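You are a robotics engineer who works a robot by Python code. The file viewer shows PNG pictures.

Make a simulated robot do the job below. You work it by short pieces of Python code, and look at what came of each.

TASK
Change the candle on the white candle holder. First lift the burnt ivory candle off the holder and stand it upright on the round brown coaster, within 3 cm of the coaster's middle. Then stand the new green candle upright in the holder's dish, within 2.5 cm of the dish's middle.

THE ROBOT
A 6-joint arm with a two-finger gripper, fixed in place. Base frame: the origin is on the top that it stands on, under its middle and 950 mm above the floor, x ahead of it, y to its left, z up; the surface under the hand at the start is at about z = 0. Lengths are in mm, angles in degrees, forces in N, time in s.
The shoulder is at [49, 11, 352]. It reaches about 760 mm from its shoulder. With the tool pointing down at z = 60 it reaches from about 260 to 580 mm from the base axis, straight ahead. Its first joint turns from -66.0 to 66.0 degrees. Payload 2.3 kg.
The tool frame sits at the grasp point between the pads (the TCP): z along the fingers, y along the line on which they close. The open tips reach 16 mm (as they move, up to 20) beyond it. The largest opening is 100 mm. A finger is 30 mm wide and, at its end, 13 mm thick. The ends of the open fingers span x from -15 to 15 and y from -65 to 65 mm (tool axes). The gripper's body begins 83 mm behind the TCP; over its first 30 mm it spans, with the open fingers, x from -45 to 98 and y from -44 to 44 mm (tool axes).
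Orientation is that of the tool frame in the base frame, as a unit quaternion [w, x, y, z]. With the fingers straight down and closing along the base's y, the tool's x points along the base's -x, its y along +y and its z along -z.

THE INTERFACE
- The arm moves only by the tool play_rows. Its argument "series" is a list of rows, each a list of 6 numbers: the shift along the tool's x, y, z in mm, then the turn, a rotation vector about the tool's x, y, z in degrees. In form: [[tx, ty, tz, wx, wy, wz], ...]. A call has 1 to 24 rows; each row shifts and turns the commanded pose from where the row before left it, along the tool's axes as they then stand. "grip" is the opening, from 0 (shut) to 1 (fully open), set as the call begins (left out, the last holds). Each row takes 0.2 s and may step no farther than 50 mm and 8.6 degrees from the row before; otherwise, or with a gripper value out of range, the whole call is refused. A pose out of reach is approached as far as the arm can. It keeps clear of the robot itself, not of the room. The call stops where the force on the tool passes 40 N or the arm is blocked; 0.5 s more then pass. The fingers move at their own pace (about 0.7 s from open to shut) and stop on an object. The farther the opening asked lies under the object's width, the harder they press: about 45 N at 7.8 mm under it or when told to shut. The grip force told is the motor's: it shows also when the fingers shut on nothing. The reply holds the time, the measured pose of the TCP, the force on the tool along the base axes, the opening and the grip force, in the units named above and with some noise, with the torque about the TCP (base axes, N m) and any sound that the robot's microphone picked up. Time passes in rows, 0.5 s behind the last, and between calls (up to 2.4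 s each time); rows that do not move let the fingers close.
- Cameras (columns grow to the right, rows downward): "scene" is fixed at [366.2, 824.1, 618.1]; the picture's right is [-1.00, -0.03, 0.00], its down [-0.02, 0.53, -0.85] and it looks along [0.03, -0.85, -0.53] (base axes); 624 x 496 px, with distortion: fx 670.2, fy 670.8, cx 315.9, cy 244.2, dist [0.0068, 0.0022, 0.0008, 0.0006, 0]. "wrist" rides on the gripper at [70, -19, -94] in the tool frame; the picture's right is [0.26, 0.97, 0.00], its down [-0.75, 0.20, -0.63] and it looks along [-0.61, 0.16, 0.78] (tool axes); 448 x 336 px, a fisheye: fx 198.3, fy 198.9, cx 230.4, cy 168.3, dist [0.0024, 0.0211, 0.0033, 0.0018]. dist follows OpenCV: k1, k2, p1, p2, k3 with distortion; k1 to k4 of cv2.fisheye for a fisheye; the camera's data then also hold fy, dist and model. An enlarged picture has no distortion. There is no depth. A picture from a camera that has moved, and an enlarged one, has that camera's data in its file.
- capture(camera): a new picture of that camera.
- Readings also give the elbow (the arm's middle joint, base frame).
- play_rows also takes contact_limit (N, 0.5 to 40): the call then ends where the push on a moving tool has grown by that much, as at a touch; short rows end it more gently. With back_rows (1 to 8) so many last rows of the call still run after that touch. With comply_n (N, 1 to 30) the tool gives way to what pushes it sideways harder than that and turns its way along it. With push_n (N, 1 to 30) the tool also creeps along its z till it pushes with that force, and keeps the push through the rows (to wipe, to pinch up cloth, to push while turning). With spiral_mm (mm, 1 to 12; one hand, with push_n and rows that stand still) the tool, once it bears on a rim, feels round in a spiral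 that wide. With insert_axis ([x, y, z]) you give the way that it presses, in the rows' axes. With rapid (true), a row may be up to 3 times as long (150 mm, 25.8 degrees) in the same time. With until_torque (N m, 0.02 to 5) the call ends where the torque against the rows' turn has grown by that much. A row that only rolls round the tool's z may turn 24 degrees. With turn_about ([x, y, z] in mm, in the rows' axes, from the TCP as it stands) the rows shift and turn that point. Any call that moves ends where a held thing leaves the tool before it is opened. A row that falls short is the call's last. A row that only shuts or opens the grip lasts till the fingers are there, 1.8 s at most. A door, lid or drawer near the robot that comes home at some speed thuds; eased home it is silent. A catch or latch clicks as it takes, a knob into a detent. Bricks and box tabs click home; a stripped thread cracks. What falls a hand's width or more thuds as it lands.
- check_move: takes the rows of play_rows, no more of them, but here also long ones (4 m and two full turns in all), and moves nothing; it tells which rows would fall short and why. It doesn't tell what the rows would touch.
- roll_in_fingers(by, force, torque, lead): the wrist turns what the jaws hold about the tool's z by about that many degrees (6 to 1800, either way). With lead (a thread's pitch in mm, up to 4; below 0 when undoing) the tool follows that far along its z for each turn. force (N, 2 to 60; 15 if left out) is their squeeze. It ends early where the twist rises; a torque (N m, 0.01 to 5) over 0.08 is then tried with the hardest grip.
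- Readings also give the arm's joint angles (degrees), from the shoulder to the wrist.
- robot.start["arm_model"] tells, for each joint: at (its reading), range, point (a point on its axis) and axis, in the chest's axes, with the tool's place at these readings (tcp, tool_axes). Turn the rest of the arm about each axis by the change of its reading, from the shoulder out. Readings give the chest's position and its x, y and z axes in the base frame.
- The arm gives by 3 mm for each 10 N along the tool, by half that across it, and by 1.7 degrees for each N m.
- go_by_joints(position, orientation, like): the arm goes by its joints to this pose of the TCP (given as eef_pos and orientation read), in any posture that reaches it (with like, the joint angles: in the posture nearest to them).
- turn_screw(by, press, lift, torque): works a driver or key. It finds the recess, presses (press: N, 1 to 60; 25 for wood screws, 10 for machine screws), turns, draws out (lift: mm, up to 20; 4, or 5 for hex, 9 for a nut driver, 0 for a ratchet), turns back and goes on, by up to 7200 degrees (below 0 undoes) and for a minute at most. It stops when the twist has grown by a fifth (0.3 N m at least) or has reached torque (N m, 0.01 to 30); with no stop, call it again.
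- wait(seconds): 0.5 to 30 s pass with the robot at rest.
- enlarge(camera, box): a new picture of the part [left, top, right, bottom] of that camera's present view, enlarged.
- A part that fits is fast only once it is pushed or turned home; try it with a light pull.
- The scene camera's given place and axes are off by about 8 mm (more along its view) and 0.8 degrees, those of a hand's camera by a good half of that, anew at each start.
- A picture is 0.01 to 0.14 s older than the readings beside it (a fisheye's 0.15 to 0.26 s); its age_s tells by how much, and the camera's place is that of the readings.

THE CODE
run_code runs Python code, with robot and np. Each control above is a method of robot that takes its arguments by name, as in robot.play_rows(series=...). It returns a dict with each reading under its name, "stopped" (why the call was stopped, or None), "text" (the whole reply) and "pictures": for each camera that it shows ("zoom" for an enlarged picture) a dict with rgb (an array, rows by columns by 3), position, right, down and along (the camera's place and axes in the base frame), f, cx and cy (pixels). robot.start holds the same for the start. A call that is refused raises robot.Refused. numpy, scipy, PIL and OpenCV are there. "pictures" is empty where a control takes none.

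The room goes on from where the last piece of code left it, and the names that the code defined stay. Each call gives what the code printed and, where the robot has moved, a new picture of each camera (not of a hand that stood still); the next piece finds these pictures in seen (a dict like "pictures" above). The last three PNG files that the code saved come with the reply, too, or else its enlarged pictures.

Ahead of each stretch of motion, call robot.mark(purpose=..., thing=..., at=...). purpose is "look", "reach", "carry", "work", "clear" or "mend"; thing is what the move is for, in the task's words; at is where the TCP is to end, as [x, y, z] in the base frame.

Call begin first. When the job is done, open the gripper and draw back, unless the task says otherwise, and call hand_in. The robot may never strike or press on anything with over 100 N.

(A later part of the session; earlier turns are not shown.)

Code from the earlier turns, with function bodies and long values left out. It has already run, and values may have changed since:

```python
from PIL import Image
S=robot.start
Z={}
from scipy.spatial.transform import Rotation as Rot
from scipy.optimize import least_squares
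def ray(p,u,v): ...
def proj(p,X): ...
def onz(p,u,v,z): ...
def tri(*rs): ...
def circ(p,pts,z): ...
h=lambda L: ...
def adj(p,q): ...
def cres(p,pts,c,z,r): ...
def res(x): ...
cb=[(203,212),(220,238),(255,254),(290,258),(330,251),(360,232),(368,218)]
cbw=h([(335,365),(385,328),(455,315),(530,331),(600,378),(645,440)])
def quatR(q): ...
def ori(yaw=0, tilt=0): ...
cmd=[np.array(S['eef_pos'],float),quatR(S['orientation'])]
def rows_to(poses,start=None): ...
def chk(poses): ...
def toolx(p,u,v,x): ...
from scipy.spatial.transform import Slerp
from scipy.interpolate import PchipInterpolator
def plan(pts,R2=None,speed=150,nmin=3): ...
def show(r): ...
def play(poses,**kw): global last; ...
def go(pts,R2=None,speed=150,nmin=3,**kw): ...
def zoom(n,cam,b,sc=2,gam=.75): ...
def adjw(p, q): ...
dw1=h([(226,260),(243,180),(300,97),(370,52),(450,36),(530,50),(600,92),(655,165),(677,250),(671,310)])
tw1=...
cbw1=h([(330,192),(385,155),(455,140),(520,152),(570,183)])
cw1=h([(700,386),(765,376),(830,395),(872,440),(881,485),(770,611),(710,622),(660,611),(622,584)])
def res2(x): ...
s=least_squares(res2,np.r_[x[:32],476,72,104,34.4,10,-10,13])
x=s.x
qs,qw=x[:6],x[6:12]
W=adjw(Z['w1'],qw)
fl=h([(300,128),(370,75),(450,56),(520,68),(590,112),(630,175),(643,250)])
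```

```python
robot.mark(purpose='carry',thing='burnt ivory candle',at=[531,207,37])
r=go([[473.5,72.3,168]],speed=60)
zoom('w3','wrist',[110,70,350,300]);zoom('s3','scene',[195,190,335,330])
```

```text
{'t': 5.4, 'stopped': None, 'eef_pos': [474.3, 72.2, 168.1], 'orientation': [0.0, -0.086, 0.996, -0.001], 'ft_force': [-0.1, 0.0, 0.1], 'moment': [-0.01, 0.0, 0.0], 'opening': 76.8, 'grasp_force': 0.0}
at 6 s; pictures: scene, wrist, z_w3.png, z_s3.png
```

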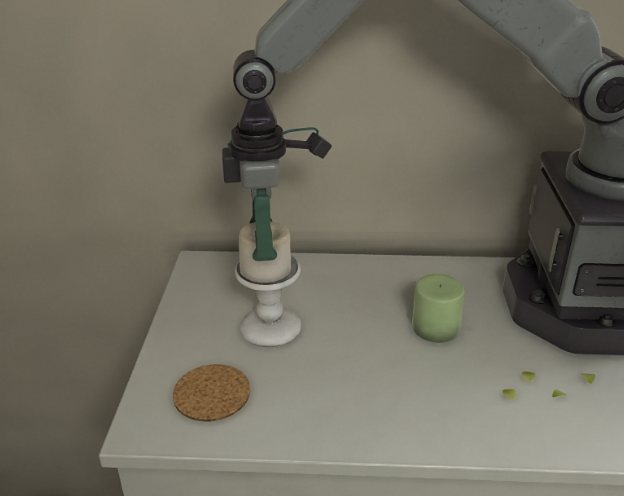

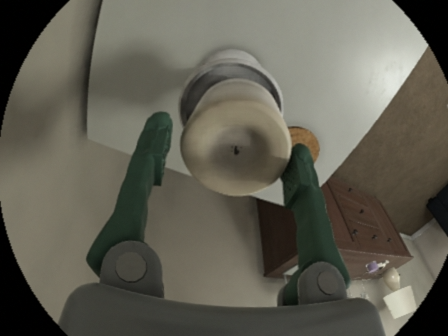

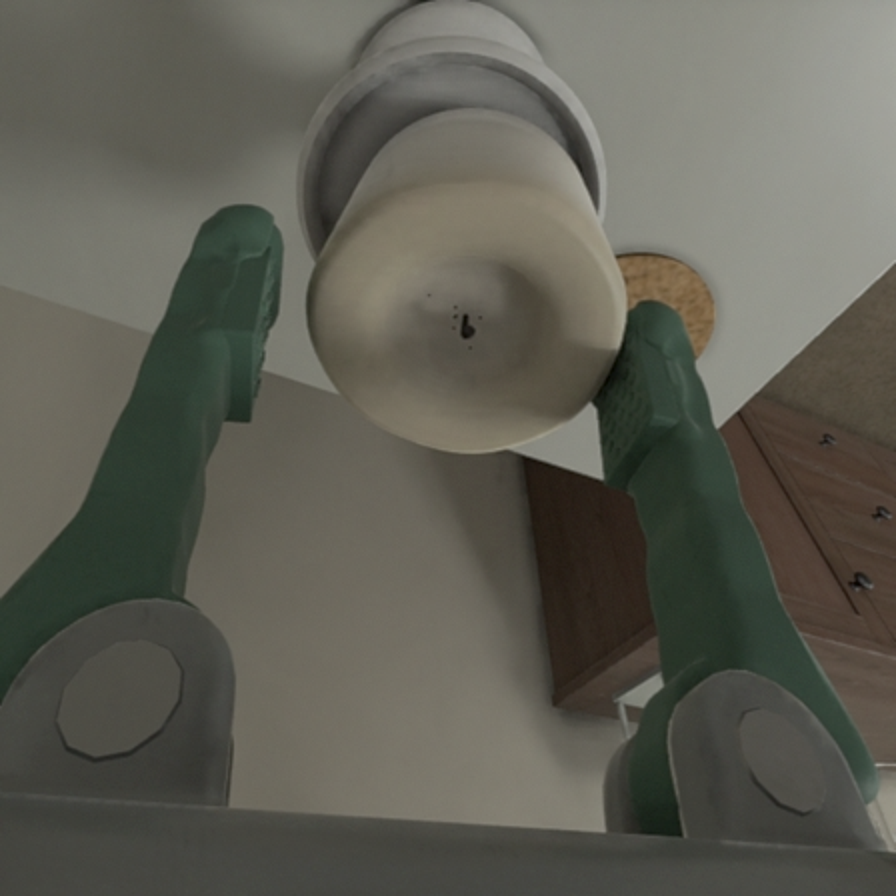

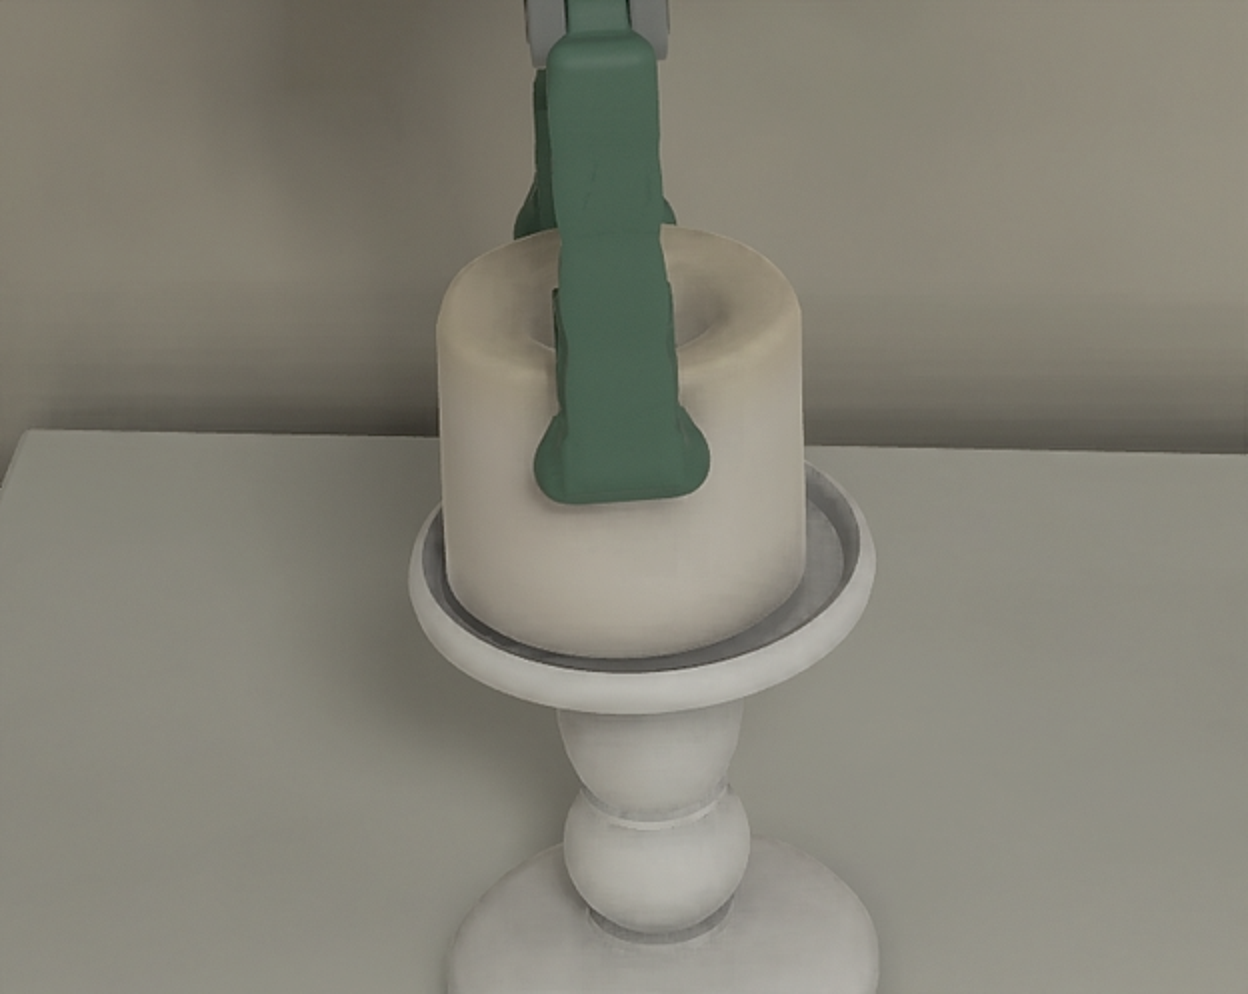

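```python
print(last['text']);print([k for k in last])
r=robot.capture(camera='wrist');print(r['text'])
W=adjw(Z['w3'],qw)
tw3=h([(307,310),(325,245),(385,198),(470,181),(560,198),(612,250),(627,310),(605,380),(550,432),(470,453),(390,432),(330,375)])
cb3=h([(385,148),(420,120),(465,108),(515,116),(555,141)])
d3=h([(305,190),(322,125),(380,72),(450,52),(520,70),(575,115),(598,175)])
print(circ(W,tw3,162),circ(W,cb3,106.5),circ(W,d3,106.4))
W=adjw(Z['w2'],qw)
print(circ(W,h([(244,420),(275,335),(350,285),(460,265),(570,290),(635,345),(657,415),(630,500),(560,555),(460,581),(350,556),(270,490)]),162),circ(W,h([(345,205),(390,170),(450,156),(510,168),(555,198)]),106.5))
```

```text
t: 5.4
eef_pos: [474.3, 72.2, 168.1]
orientation: [0.0, -0.086, 0.996, -0.001]
ft_force: [-0.1, 0.0, 0.1]
moment: [-0.01, 0.0, 0.0]
opening: 76.8
grasp_force: 0.0
joint angles: [-8.6, 47.7, 0.0, 86.6, -0.1, 45.6, -1.2]
elbow: [284.3, 42.0, 529.2]
joints allow a turn about the tool's z of: [170.0, -170.0]
chest position: [0.2, -0.9, 351.7]
chest axes: [[1.0, 0.0, 0.0], [0.0, 1.0, 0.0], [0.0, 0.0, 1.0]]
['stopped', 'text', 't', 'eef_pos', 'orientation', 'ft_force', 'moment', 'opening', 'grasp_force', 'joint angles', 'elbow', "joints allow a turn about the tool's z of", 'chest position', 'chest axes', 'pictures']
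taken
(array([472.2,  74.7,  35.7]), np.float64(0.9002391388296709)) (array([470.5,  76.1,  33.6]), np.float64(0.10150428921334793)) (array([470.2,  69.7,  43.3]), np.float64(0.20988229436461928))
(array([475.4,  72. ,  37. ]), np.float64(1.4578756515269897)) (array([474.2,  71.5,  33.2]), np.float64(0.051996750844699166))
at 6 s; pictures: none, as the robot has not moved
```

```python
robot.mark(purpose='mend',thing='burnt ivory candle',at=[470.8,75.4,133])
R=cmd[1]
poses=[([472.2,74,168],R),([471,75.3,166.5],R)]+[([470.8,75.4,z],R) for z in [161,152,143,136,133]]
r=play(poses,grip=1.0)
r=robot.play_rows(series=[[0]*6]*2,grip=0.0);print(r['text'])
zoom('w4','wrist',[110,70,350,300]);zoom('s4','scene',[195,190,335,330])
```

```text
{'t': 7.5, 'stopped': None, 'eef_pos': [469.7, 76.1, 131.2], 'orientation': [0.0, -0.086, 0.996, -0.001], 'ft_force': [-1.0, 0.5, -0.1], 'moment': [-0.01, -0.05, -0.01], 'opening': 99.6, 'grasp_force': 0.0}
t: 8.4
eef_pos: [471.1, 75.1, 132.2]
orientation: [0.0, -0.086, 0.996, 0.0]
ft_force: [-0.2, -0.5, 0.3]
mean force: [0.16, -0.65, 0.23]
moment: [0.02, 0.0, 0.02]
opening: 75.6
grasp_force: 44.7
joint angles: [-9.1, 52.1, 0.0, 87.7, 0.0, 40.2, -0.8]
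elbow: [295.6, 45.0, 513.3]
joints allow a turn about the tool's z of: [170.0, -170.0]
chest position: [0.2, -0.9, 351.7]
chest axes: [[1.0, 0.0, 0.0], [0.0, 1.0, 0.0], [0.0, 0.0, 1.0]]
at 8 s; pictures: scene, wrist, z_w4.png, z_s4.png
```

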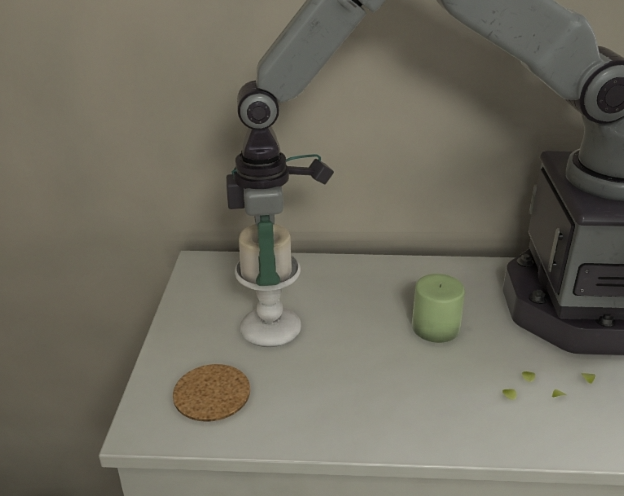

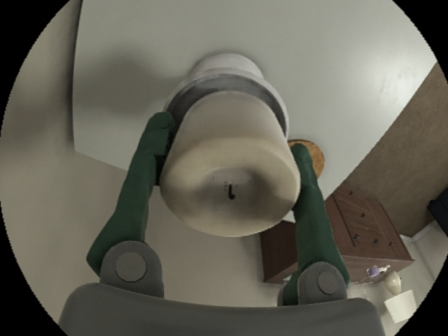

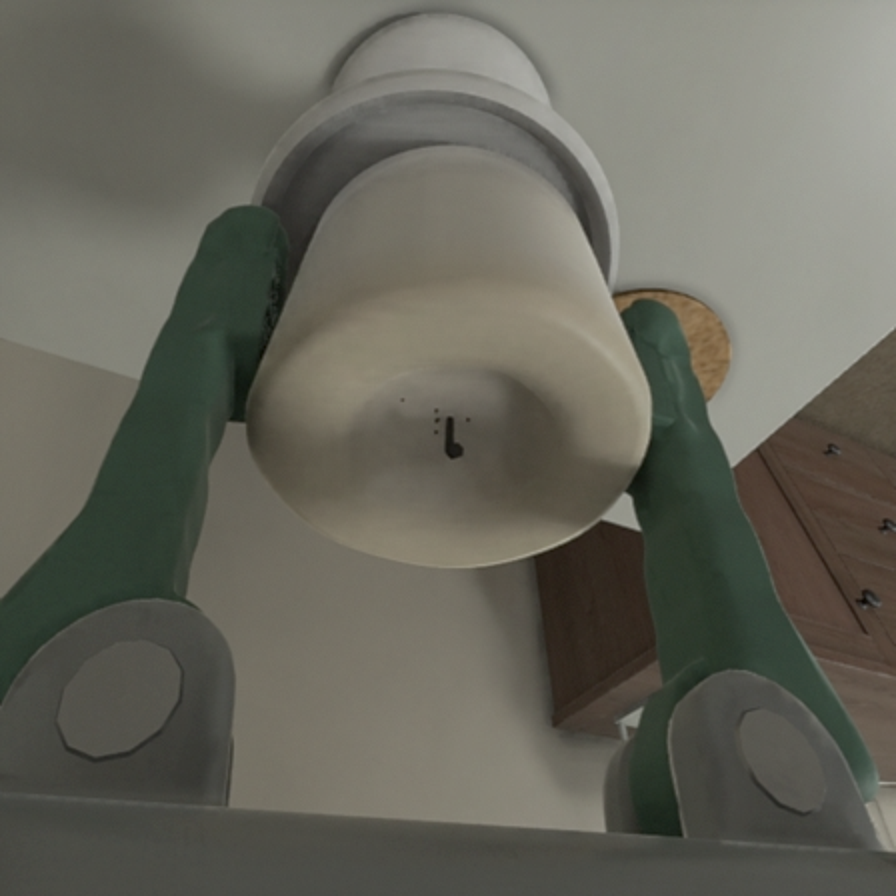

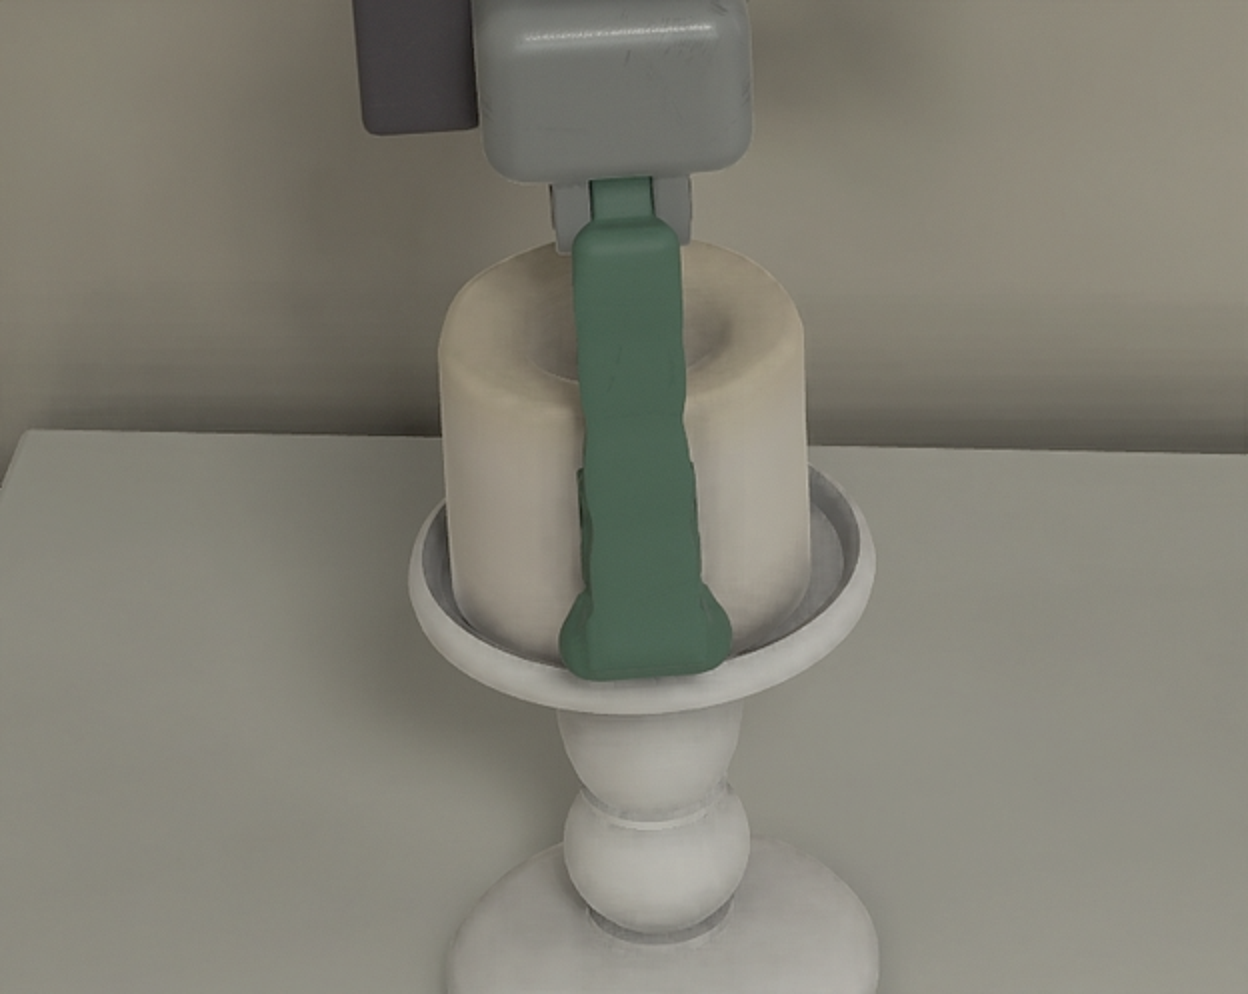

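```python
robot.mark(purpose='carry',thing='burnt ivory candle',at=[531,207,37])
r=go([[470.8,75.4,168]],speed=60,grip=0.0)
zoom('w5','wrist',[110,70,350,300]);zoom('s5','scene',[195,190,335,330])
```

```text
{'t': 9.8, 'stopped': None, 'eef_pos': [470.9, 75.0, 168.3], 'orientation': [0.0, -0.086, 0.996, -0.001], 'ft_force': [0.2, -0.1, -1.9], 'moment': [0.01, 0.0, 0.01], 'opening': 75.6, 'grasp_force': 44.2}
at 10 s; pictures: scene, wrist, z_w5.png, z_s5.png
```

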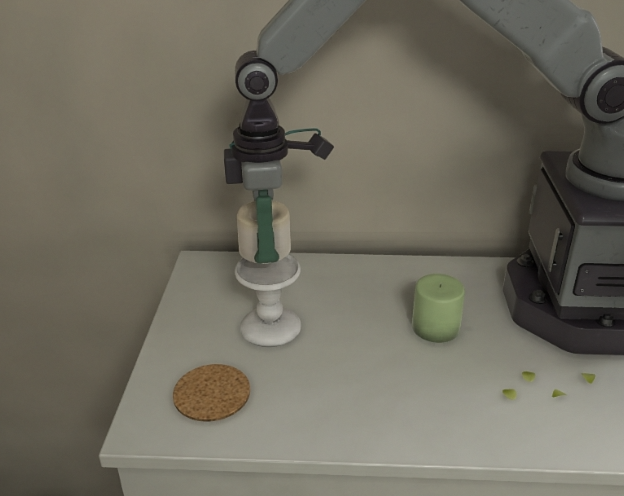

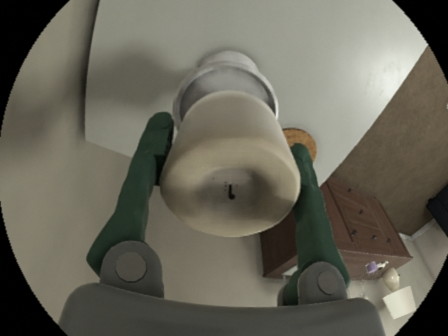

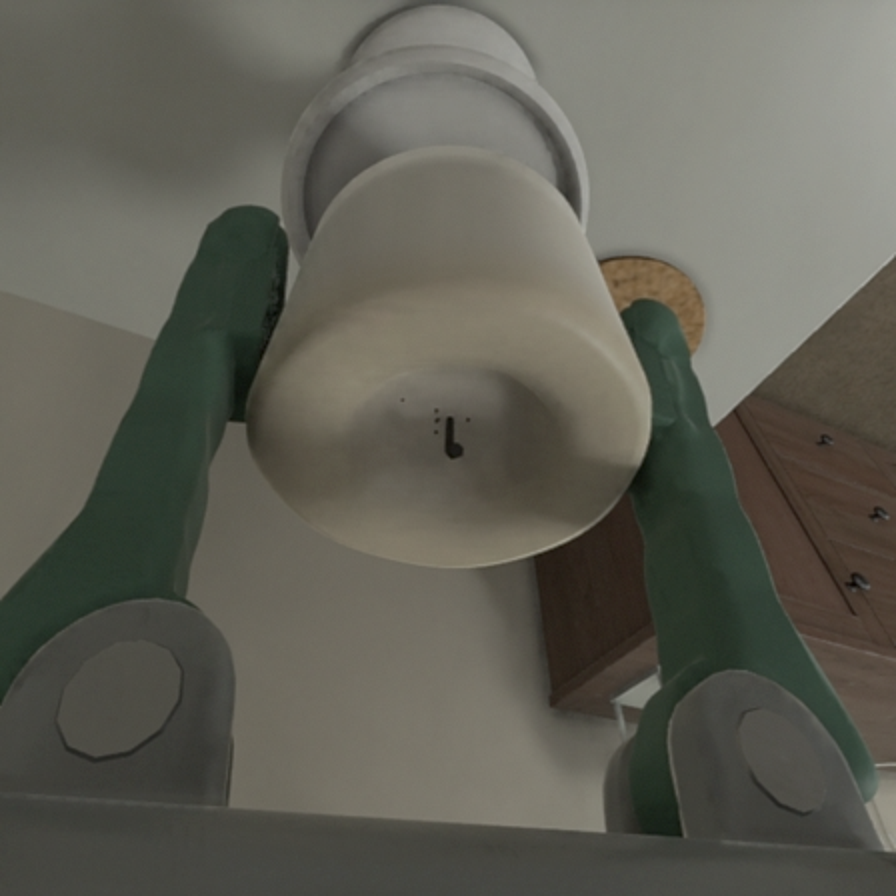

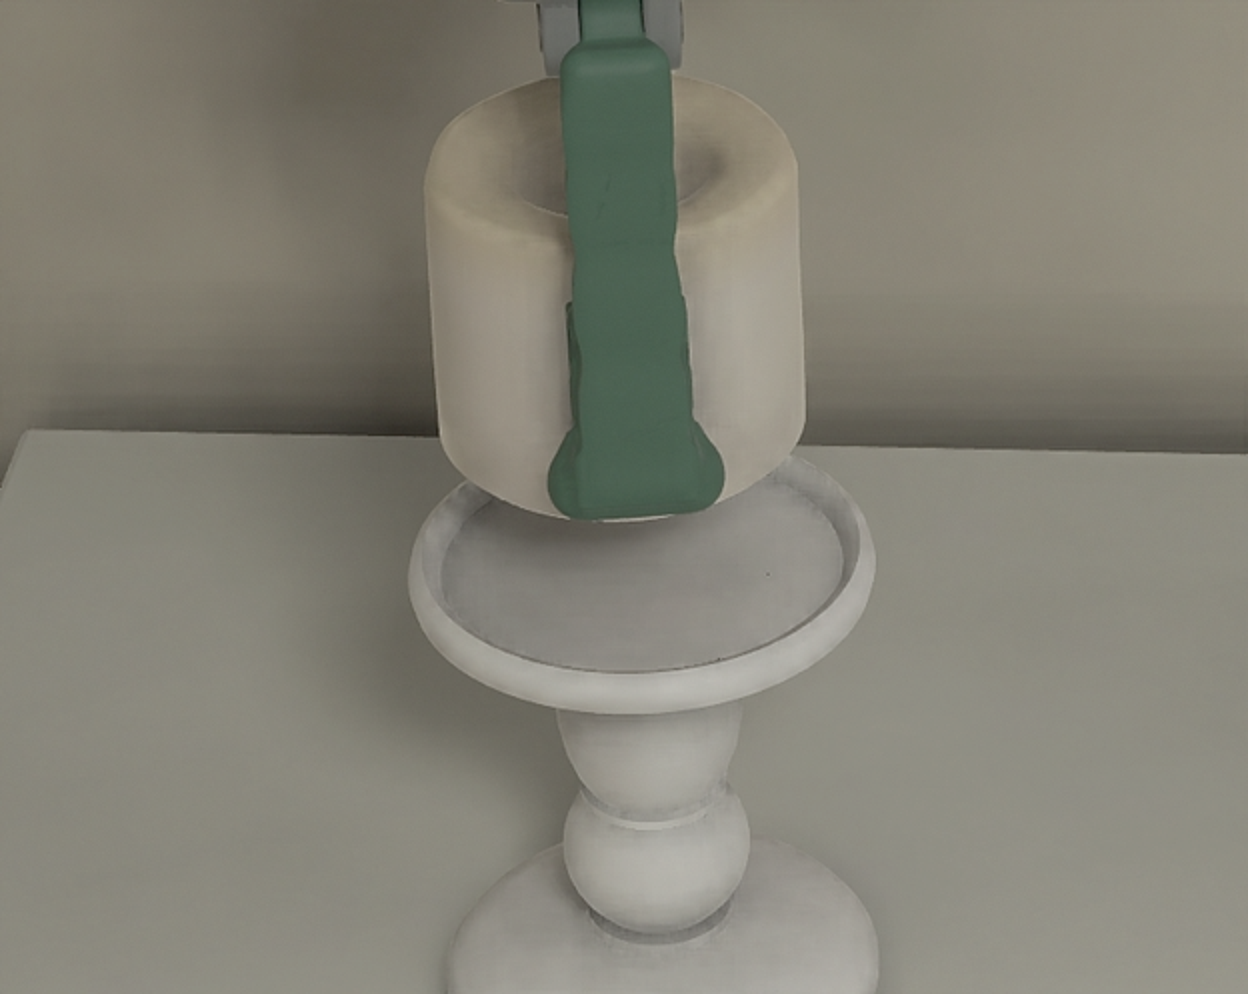

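```python
robot.mark(purpose='carry',thing='burnt ivory candle',at=[531,207,37])
r=go([[498,138,169],[522,188,140],[531,207,85],[531,207,49]],speed=150,grip=0.0)
zoom('w6','wrist',[110,50,350,280]);zoom('s6','scene',[140,300,280,440])
```

```text
{'t': 12.6, 'stopped': None, 'eef_pos': [530.9, 206.2, 49.0], 'orientation': [0.0, -0.086, 0.996, -0.001], 'ft_force': [0.8, -0.6, -2.1], 'moment': [-0.01, -0.02, -0.02], 'opening': 75.6, 'grasp_force': 44.8}
at 13 s; pictures: scene, wrist, z_w6.png, z_s6.png
```

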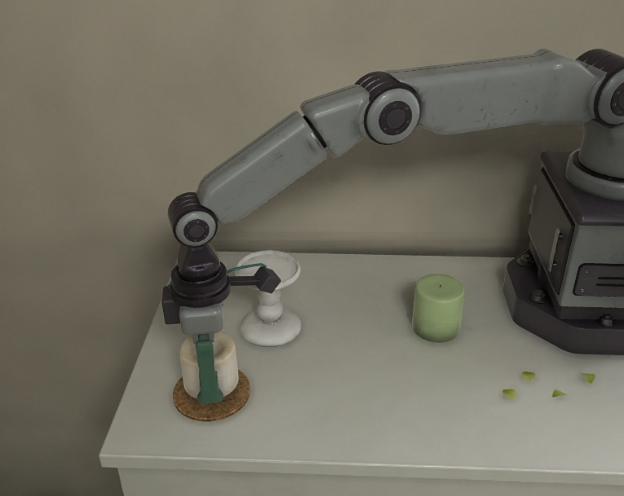

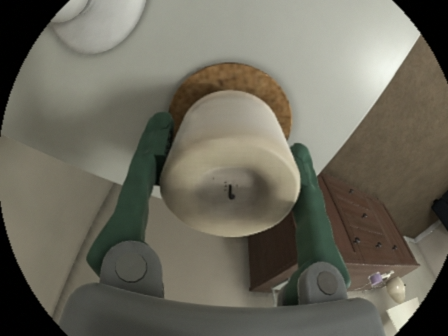

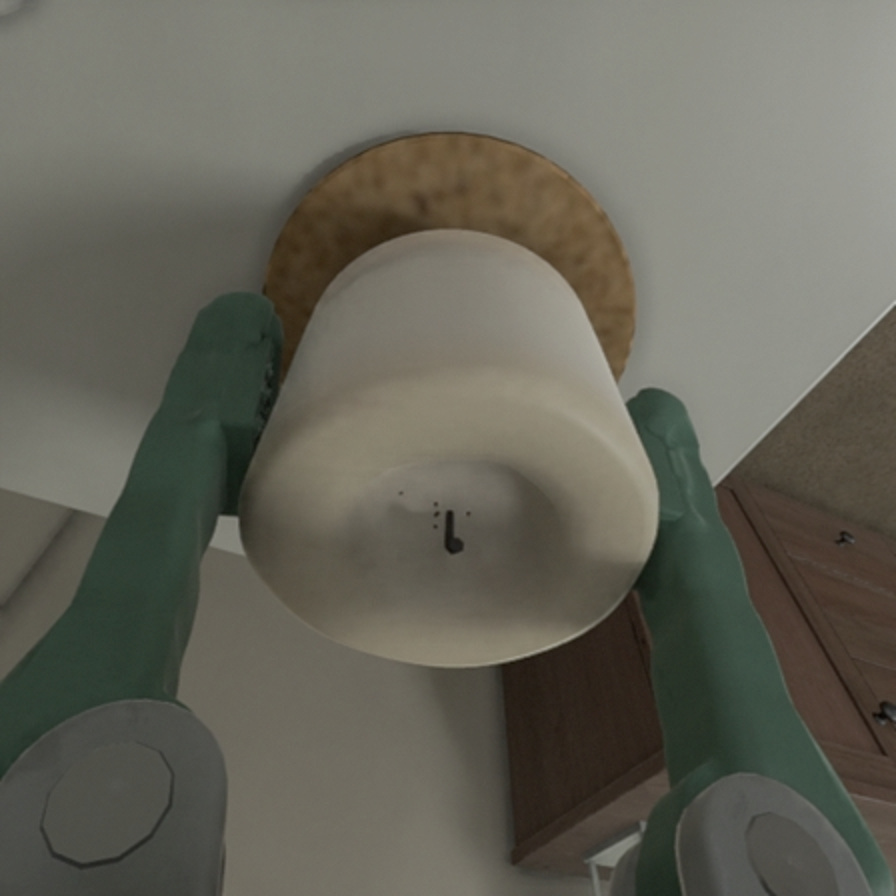

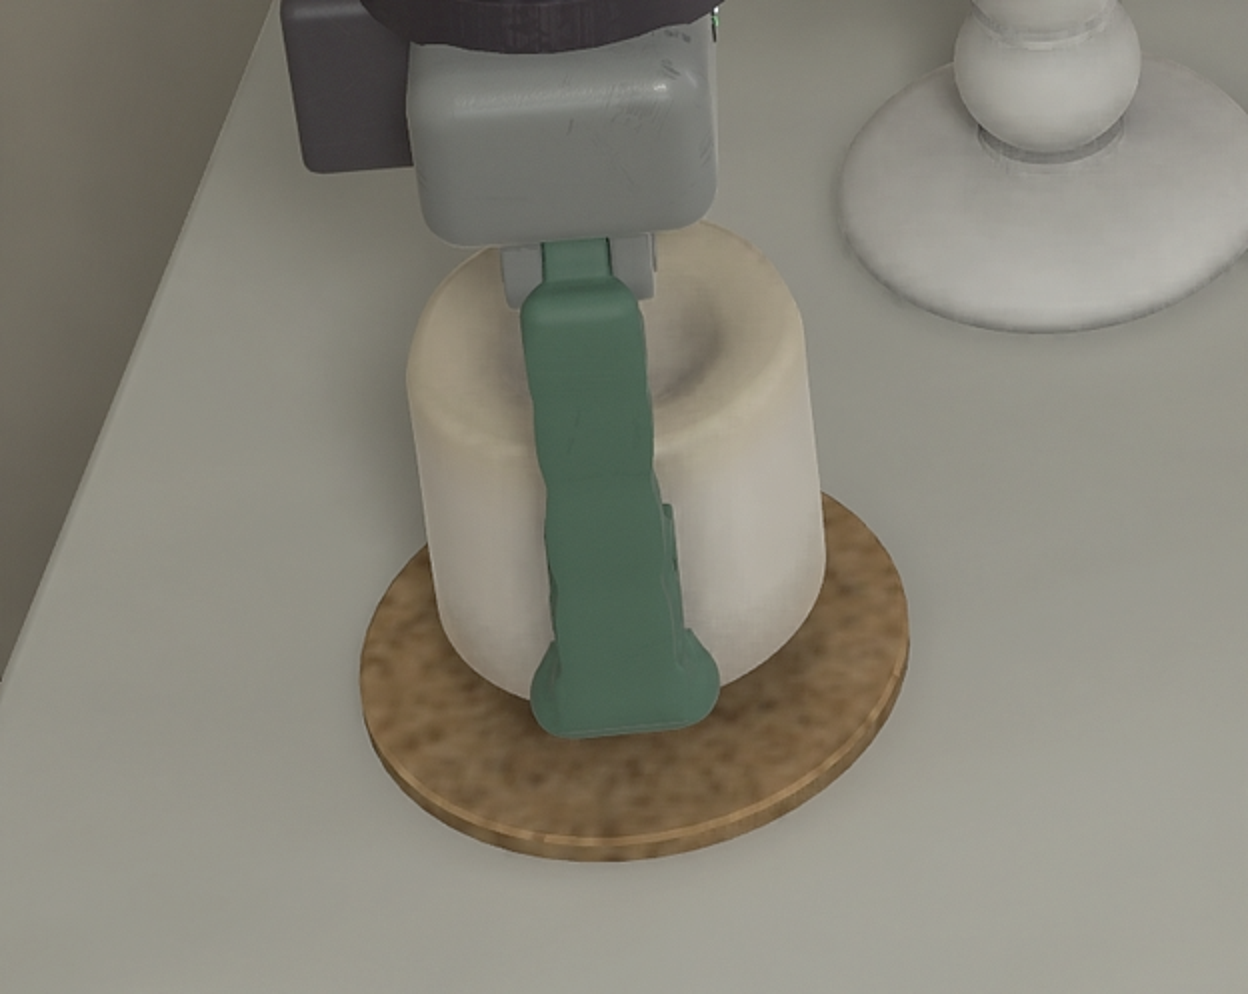

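```python
c6=h([(264,285),(300,200),(370,150),(450,133),(530,151),(600,208),(635,300),(625,365)])
print(circ(adjw(Z['w6'],qw),c6,5.3))
R=cmd[1]
r=play([([531,207,z],R) for z in [46,43,41,39.5,38,36.5,35,33.5,32,30.5]],grip=0.0,contact_limit=3.5)
zoom('s7','scene',[140,300,280,440])
```

```text
(array([529.8, 206.5,  48.5]), np.float64(0.13606740997509245))
t: 15.1
eef_pos: [531.7, 207.5, 35.3]
orientation: [0.0, -0.086, 0.996, -0.001]
ft_force: [-0.5, 0.8, -1.1]
moment: [0.0, 0.01, -0.01]
opening: 75.6
grasp_force: 44.0
joint angles: [-21.3, 85.5, 0.0, 35.2, -0.1, 59.3, 11.4]
elbow: [321.4, 127.6, 351.4]
joints allow a turn about the tool's z of: [160.0, -180.0]
chest position: [0.2, -0.9, 351.7]
chest axes: [[1.0, 0.0, 0.0], [0.0, 1.0, 0.0], [0.0, 0.0, 1.0]]
stopped in row 10: the force on the tool changed by as much as was asked; the commanded pose now lies on the row's line, as far along as the tool got
at 15 s; pictures: scene, wrist, z_s7.png
```

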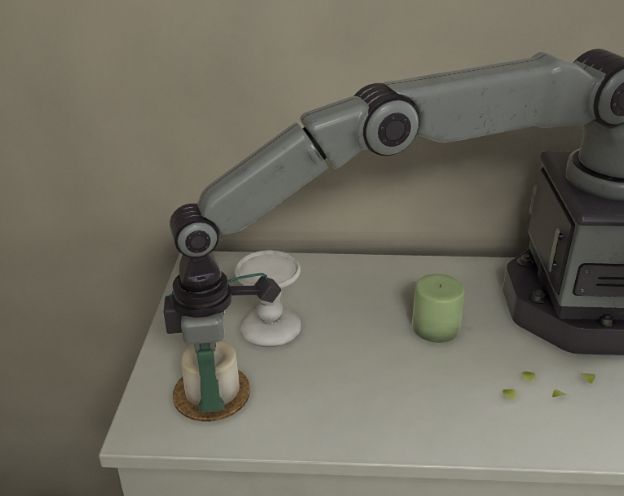

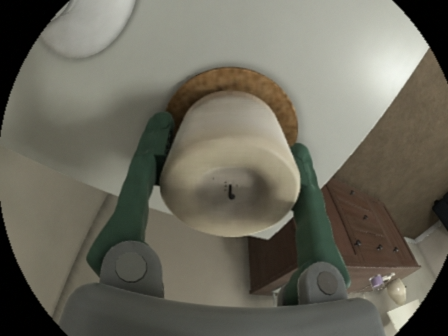

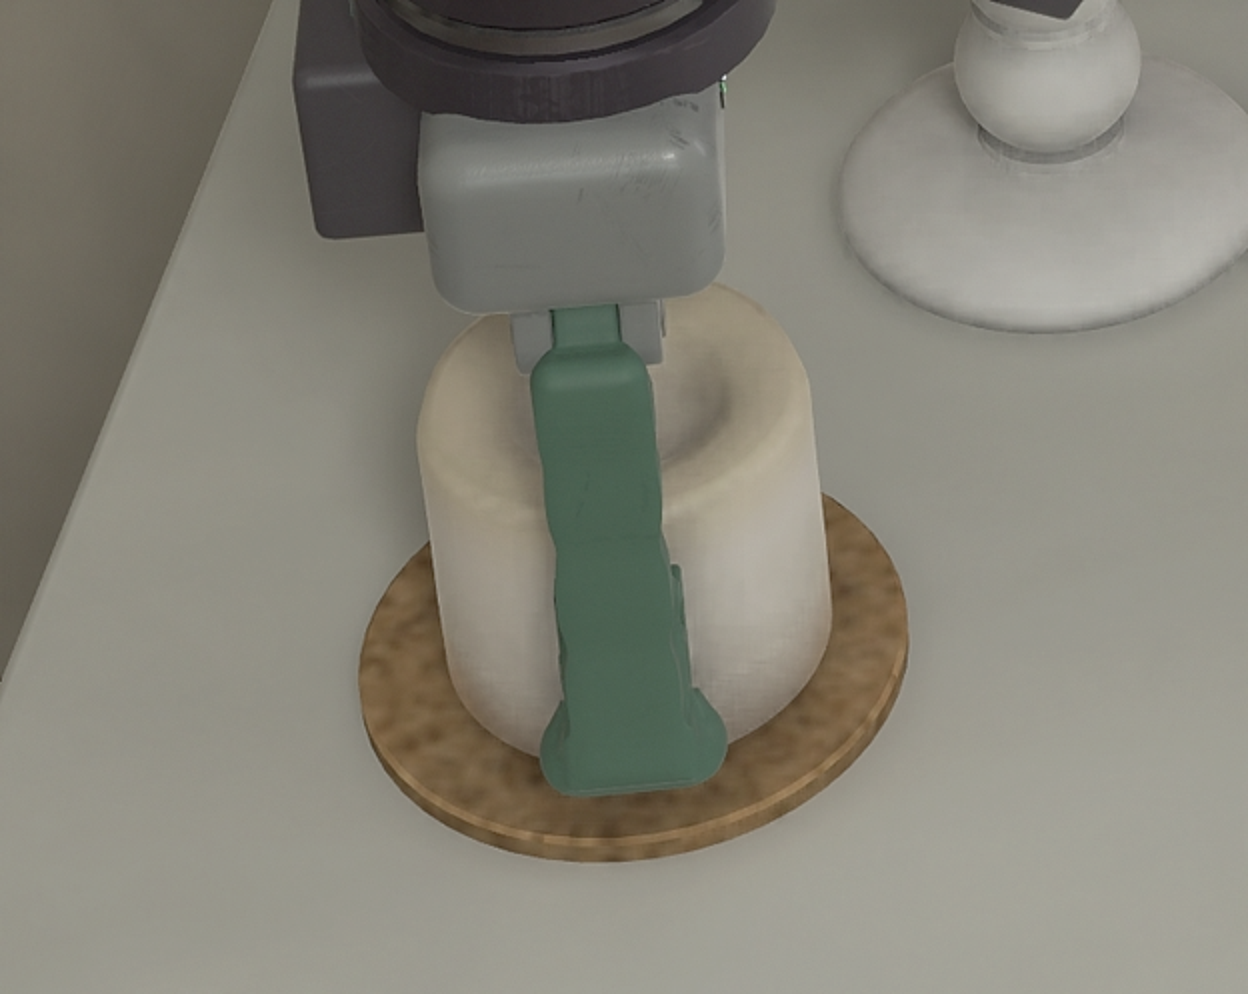

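```python
cmd[:]=[np.array([531,207,35.3]),ori(10,0)]
for t in [5,6,7,8]:
    print(t);chk([([531,207,110],ori(10)),([232,62,105],ori(15,t)),([226,60,70],ori(15,t)),([222,59,41],ori(15,t)),([226,60,80],ori(15,t)),([240,62,130],ori(15,t))])
```

```text
5
every row is in reach
6
every row is in reach
7
every row is in reach
8
every row is in reach
at 15 s; pictures: scene, wrist
```

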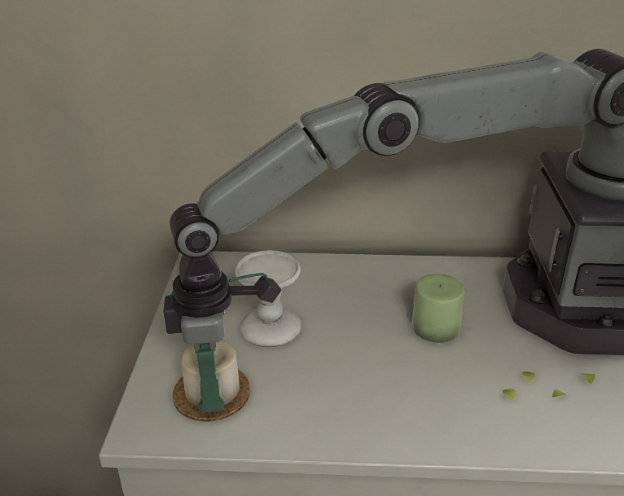

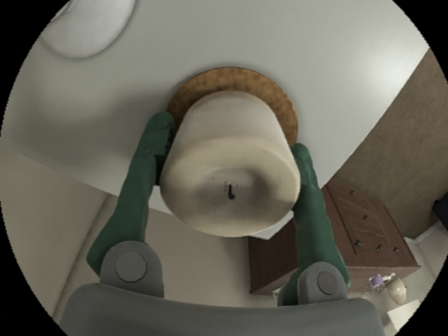

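```python
robot.mark(purpose='clear',thing='burnt ivory candle',at=[529,207,108])
r=play([tuple(cmd)],grip=1.0)
assert r['opening']>90
r=go([[531,207,85],[529,207,108]],speed=140,grip=1.0)
assert not r['stopped']
robot.mark(purpose='reach',thing='new green candle',at=[226,60.5,42])
r=go([[470,203,138],[380,165,148],[275,85,135],[233,62.3,104]],ori(15,7),speed=190,grip=1.0)
zoom('w8','wrist',[150,50,310,210]);zoom('s8','scene',[370,210,520,360]);zoom('s9','scene',[150,230,330,440])
```

```text
{'t': 15.9, 'stopped': None, 'eef_pos': [531.8, 207.5, 35.4], 'orientation': [0.0, -0.086, 0.996, -0.001], 'ft_force': [0.4, 0.2, 0.3], 'moment': [-0.01, -0.02, 0.04], 'opening': 99.7, 'grasp_force': 0.0}
{'t': 17.1, 'stopped': None, 'eef_pos': [528.3, 206.4, 108.4], 'orientation': [0.001, -0.086, 0.996, -0.001], 'ft_force': [-0.4, 0.0, -0.7], 'moment': [0.0, -0.03, -0.03], 'opening': 99.7, 'grasp_force': 0.0}
{'t': 20.2, 'stopped': None, 'eef_pos': [234.5, 62.2, 101.5], 'orientation': [-0.058, -0.128, 0.99, -0.008], 'ft_force': [0.9, 0.0, -0.9], 'moment': [0.02, -0.03, -0.01], 'opening': 99.7, 'grasp_force': 0.1}
at 20 s; pictures: scene, wrist, z_w8.png, z_s8.png, z_s9.png
```

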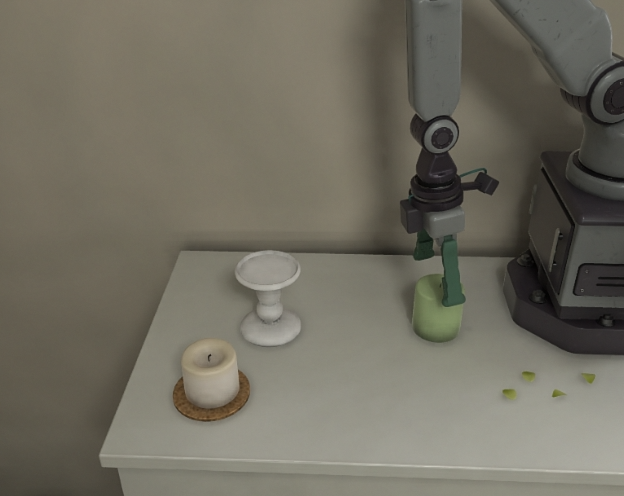

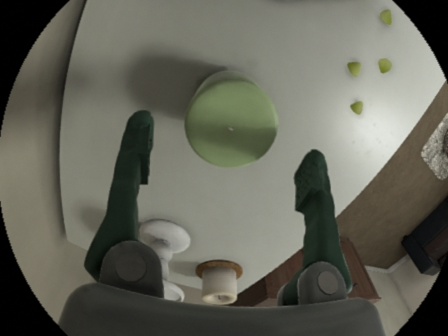

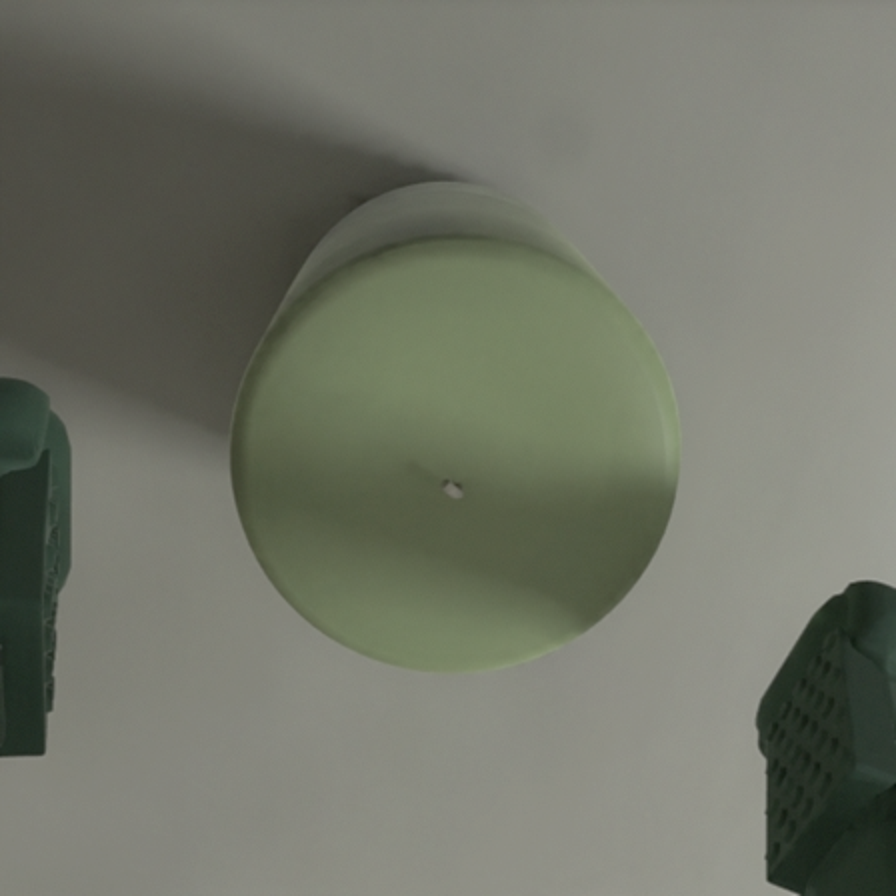

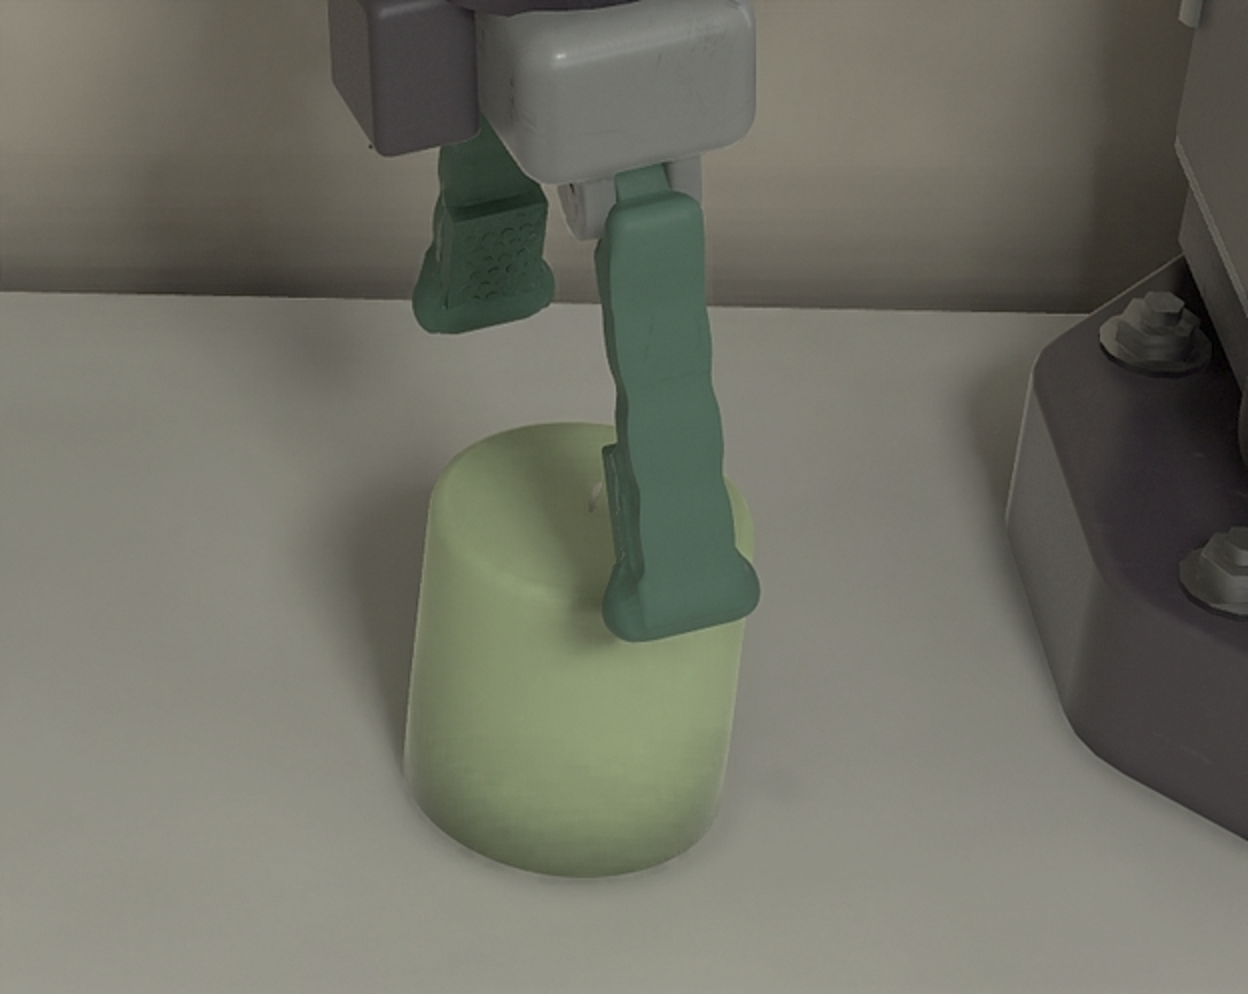

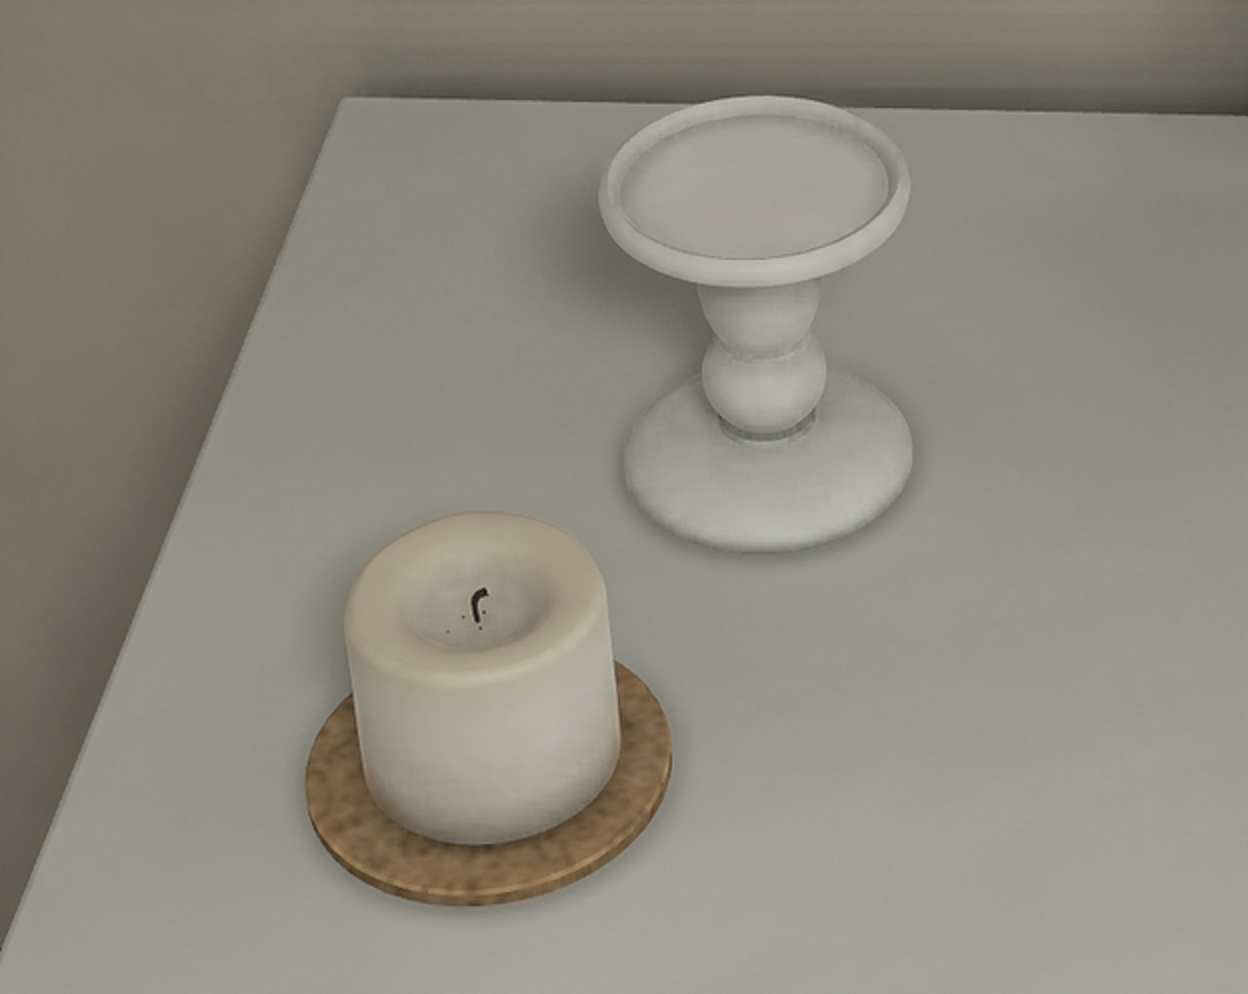

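```python
W=adjw(Z['w8'],qw)
g8=h([(230,455),(252,358),(310,285),(380,248),(460,236),(550,254),(620,302),(666,372),(681,450),(660,548),(590,630),(460,672),(330,637),(255,555)])
gb8=h([(315,248),(355,209),(400,187),(450,181),(500,193),(540,218)])
for z in [66,68,70,72]:print(z,circ(W,g8,z))
for z in [0,2,4]:print(z,circ(W,gb8,z))
print(tri(ray(W,224.5,242),ray(adj(Z['g'],qs),313,142)))
print(last['text'])
print(Z['w8']['position'],np.array(last['eef_pos'])+quatR(last['orientation']).apply([70,-19,-94]))
```

```text
66 (array([224.6,  59.3,  34.9]), np.float64(0.18204587220728724))
68 (array([223.9,  58.8,  34.4]), np.float64(0.17937844718119048))
70 (array([223.3,  58.4,  33.9]), np.float64(0.1767110221550929))
72 (array([222.7,  58. ,  33.4]), np.float64(0.17404359712899456))
0 (array([222.2,  56.9,  33. ]), np.float64(0.055255658328404136))
2 (array([221.8,  56.6,  32.6]), np.float64(0.0547099115377902))
4 (array([221.4,  56.4,  32.3]), np.float64(0.054164164747181505))
(array([225.9,  57.3,  69.3]), [np.float64(1.5816055945377214), np.float64(1.581605594537689)])
t: 20.2
eef_pos: [234.5, 62.2, 101.5]
orientation: [-0.058, -0.128, 0.99, -0.008]
ft_force: [0.9, 0.0, -0.9]
moment: [0.02, -0.03, -0.01]
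opening: 99.7
grasp_force: 0.1
joint angles: [-14.9, 41.3, 0.0, 144.6, -1.3, 0.9, 1.3]
elbow: [253.7, 69.4, 558.3]
joints allow a turn about the tool's z of: [210.0, -220.0]
chest position: [0.2, -0.9, 351.7]
chest axes: [[1.0, 0.0, 0.0], [0.0, 1.0, 0.0], [0.0, 0.0, 1.0]]
[181.1  29.2 204.3] [182.7  29.  203.1]
at 20 s; pictures: none, as the robot has not moved
```

```python
robot.mark(purpose='reach',thing='new green candle',at=[223.3,58.6,42])
poses=plan([[223.3,58.6,42]],speed=80)
t=robot.check_move(series=rows_to(poses))['text'];print(t)
assert 'every row' in t
r=play(poses,grip=1.0)
assert not r['stopped']
r=robot.play_rows(series=[[0]*6]*2,grip=0.0);print(r['text']);grasp=r
zoom('w10','wrist',[110,70,350,300]);zoom('s10','scene',[370,210,520,360])
```

```text
every row is in reach
{'t': 21.8, 'stopped': None, 'eef_pos': [223.3, 56.9, 41.0], 'orientation': [-0.058, -0.128, 0.99, -0.008], 'ft_force': [0.0, -1.0, -0.3], 'moment': [0.01, 0.03, -0.01], 'opening': 99.7, 'grasp_force': 0.0}
t: 22.8
eef_pos: [223.6, 56.7, 41.1]
orientation: [-0.058, -0.128, 0.99, -0.008]
ft_force: [0.5, 0.6, 1.0]
mean force: [0.18, 0.05, 0.21]
moment: [0.0, 0.0, -0.03]
opening: 76.3
grasp_force: 44.6
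joint angles: [-14.5, 57.5, 0.0, 142.5, 0.3, -13.2, -0.5]
elbow: [302.7, 80.2, 488.6]
joints allow a turn about the tool's z of: [170.0, -170.0]
chest position: [0.2, -0.9, 351.7]
chest axes: [[1.0, 0.0, 0.0], [0.0, 1.0, 0.0], [0.0, 0.0, 1.0]]
at 23 s; pictures: scene, wrist, z_w10.png, z_s10.png
```

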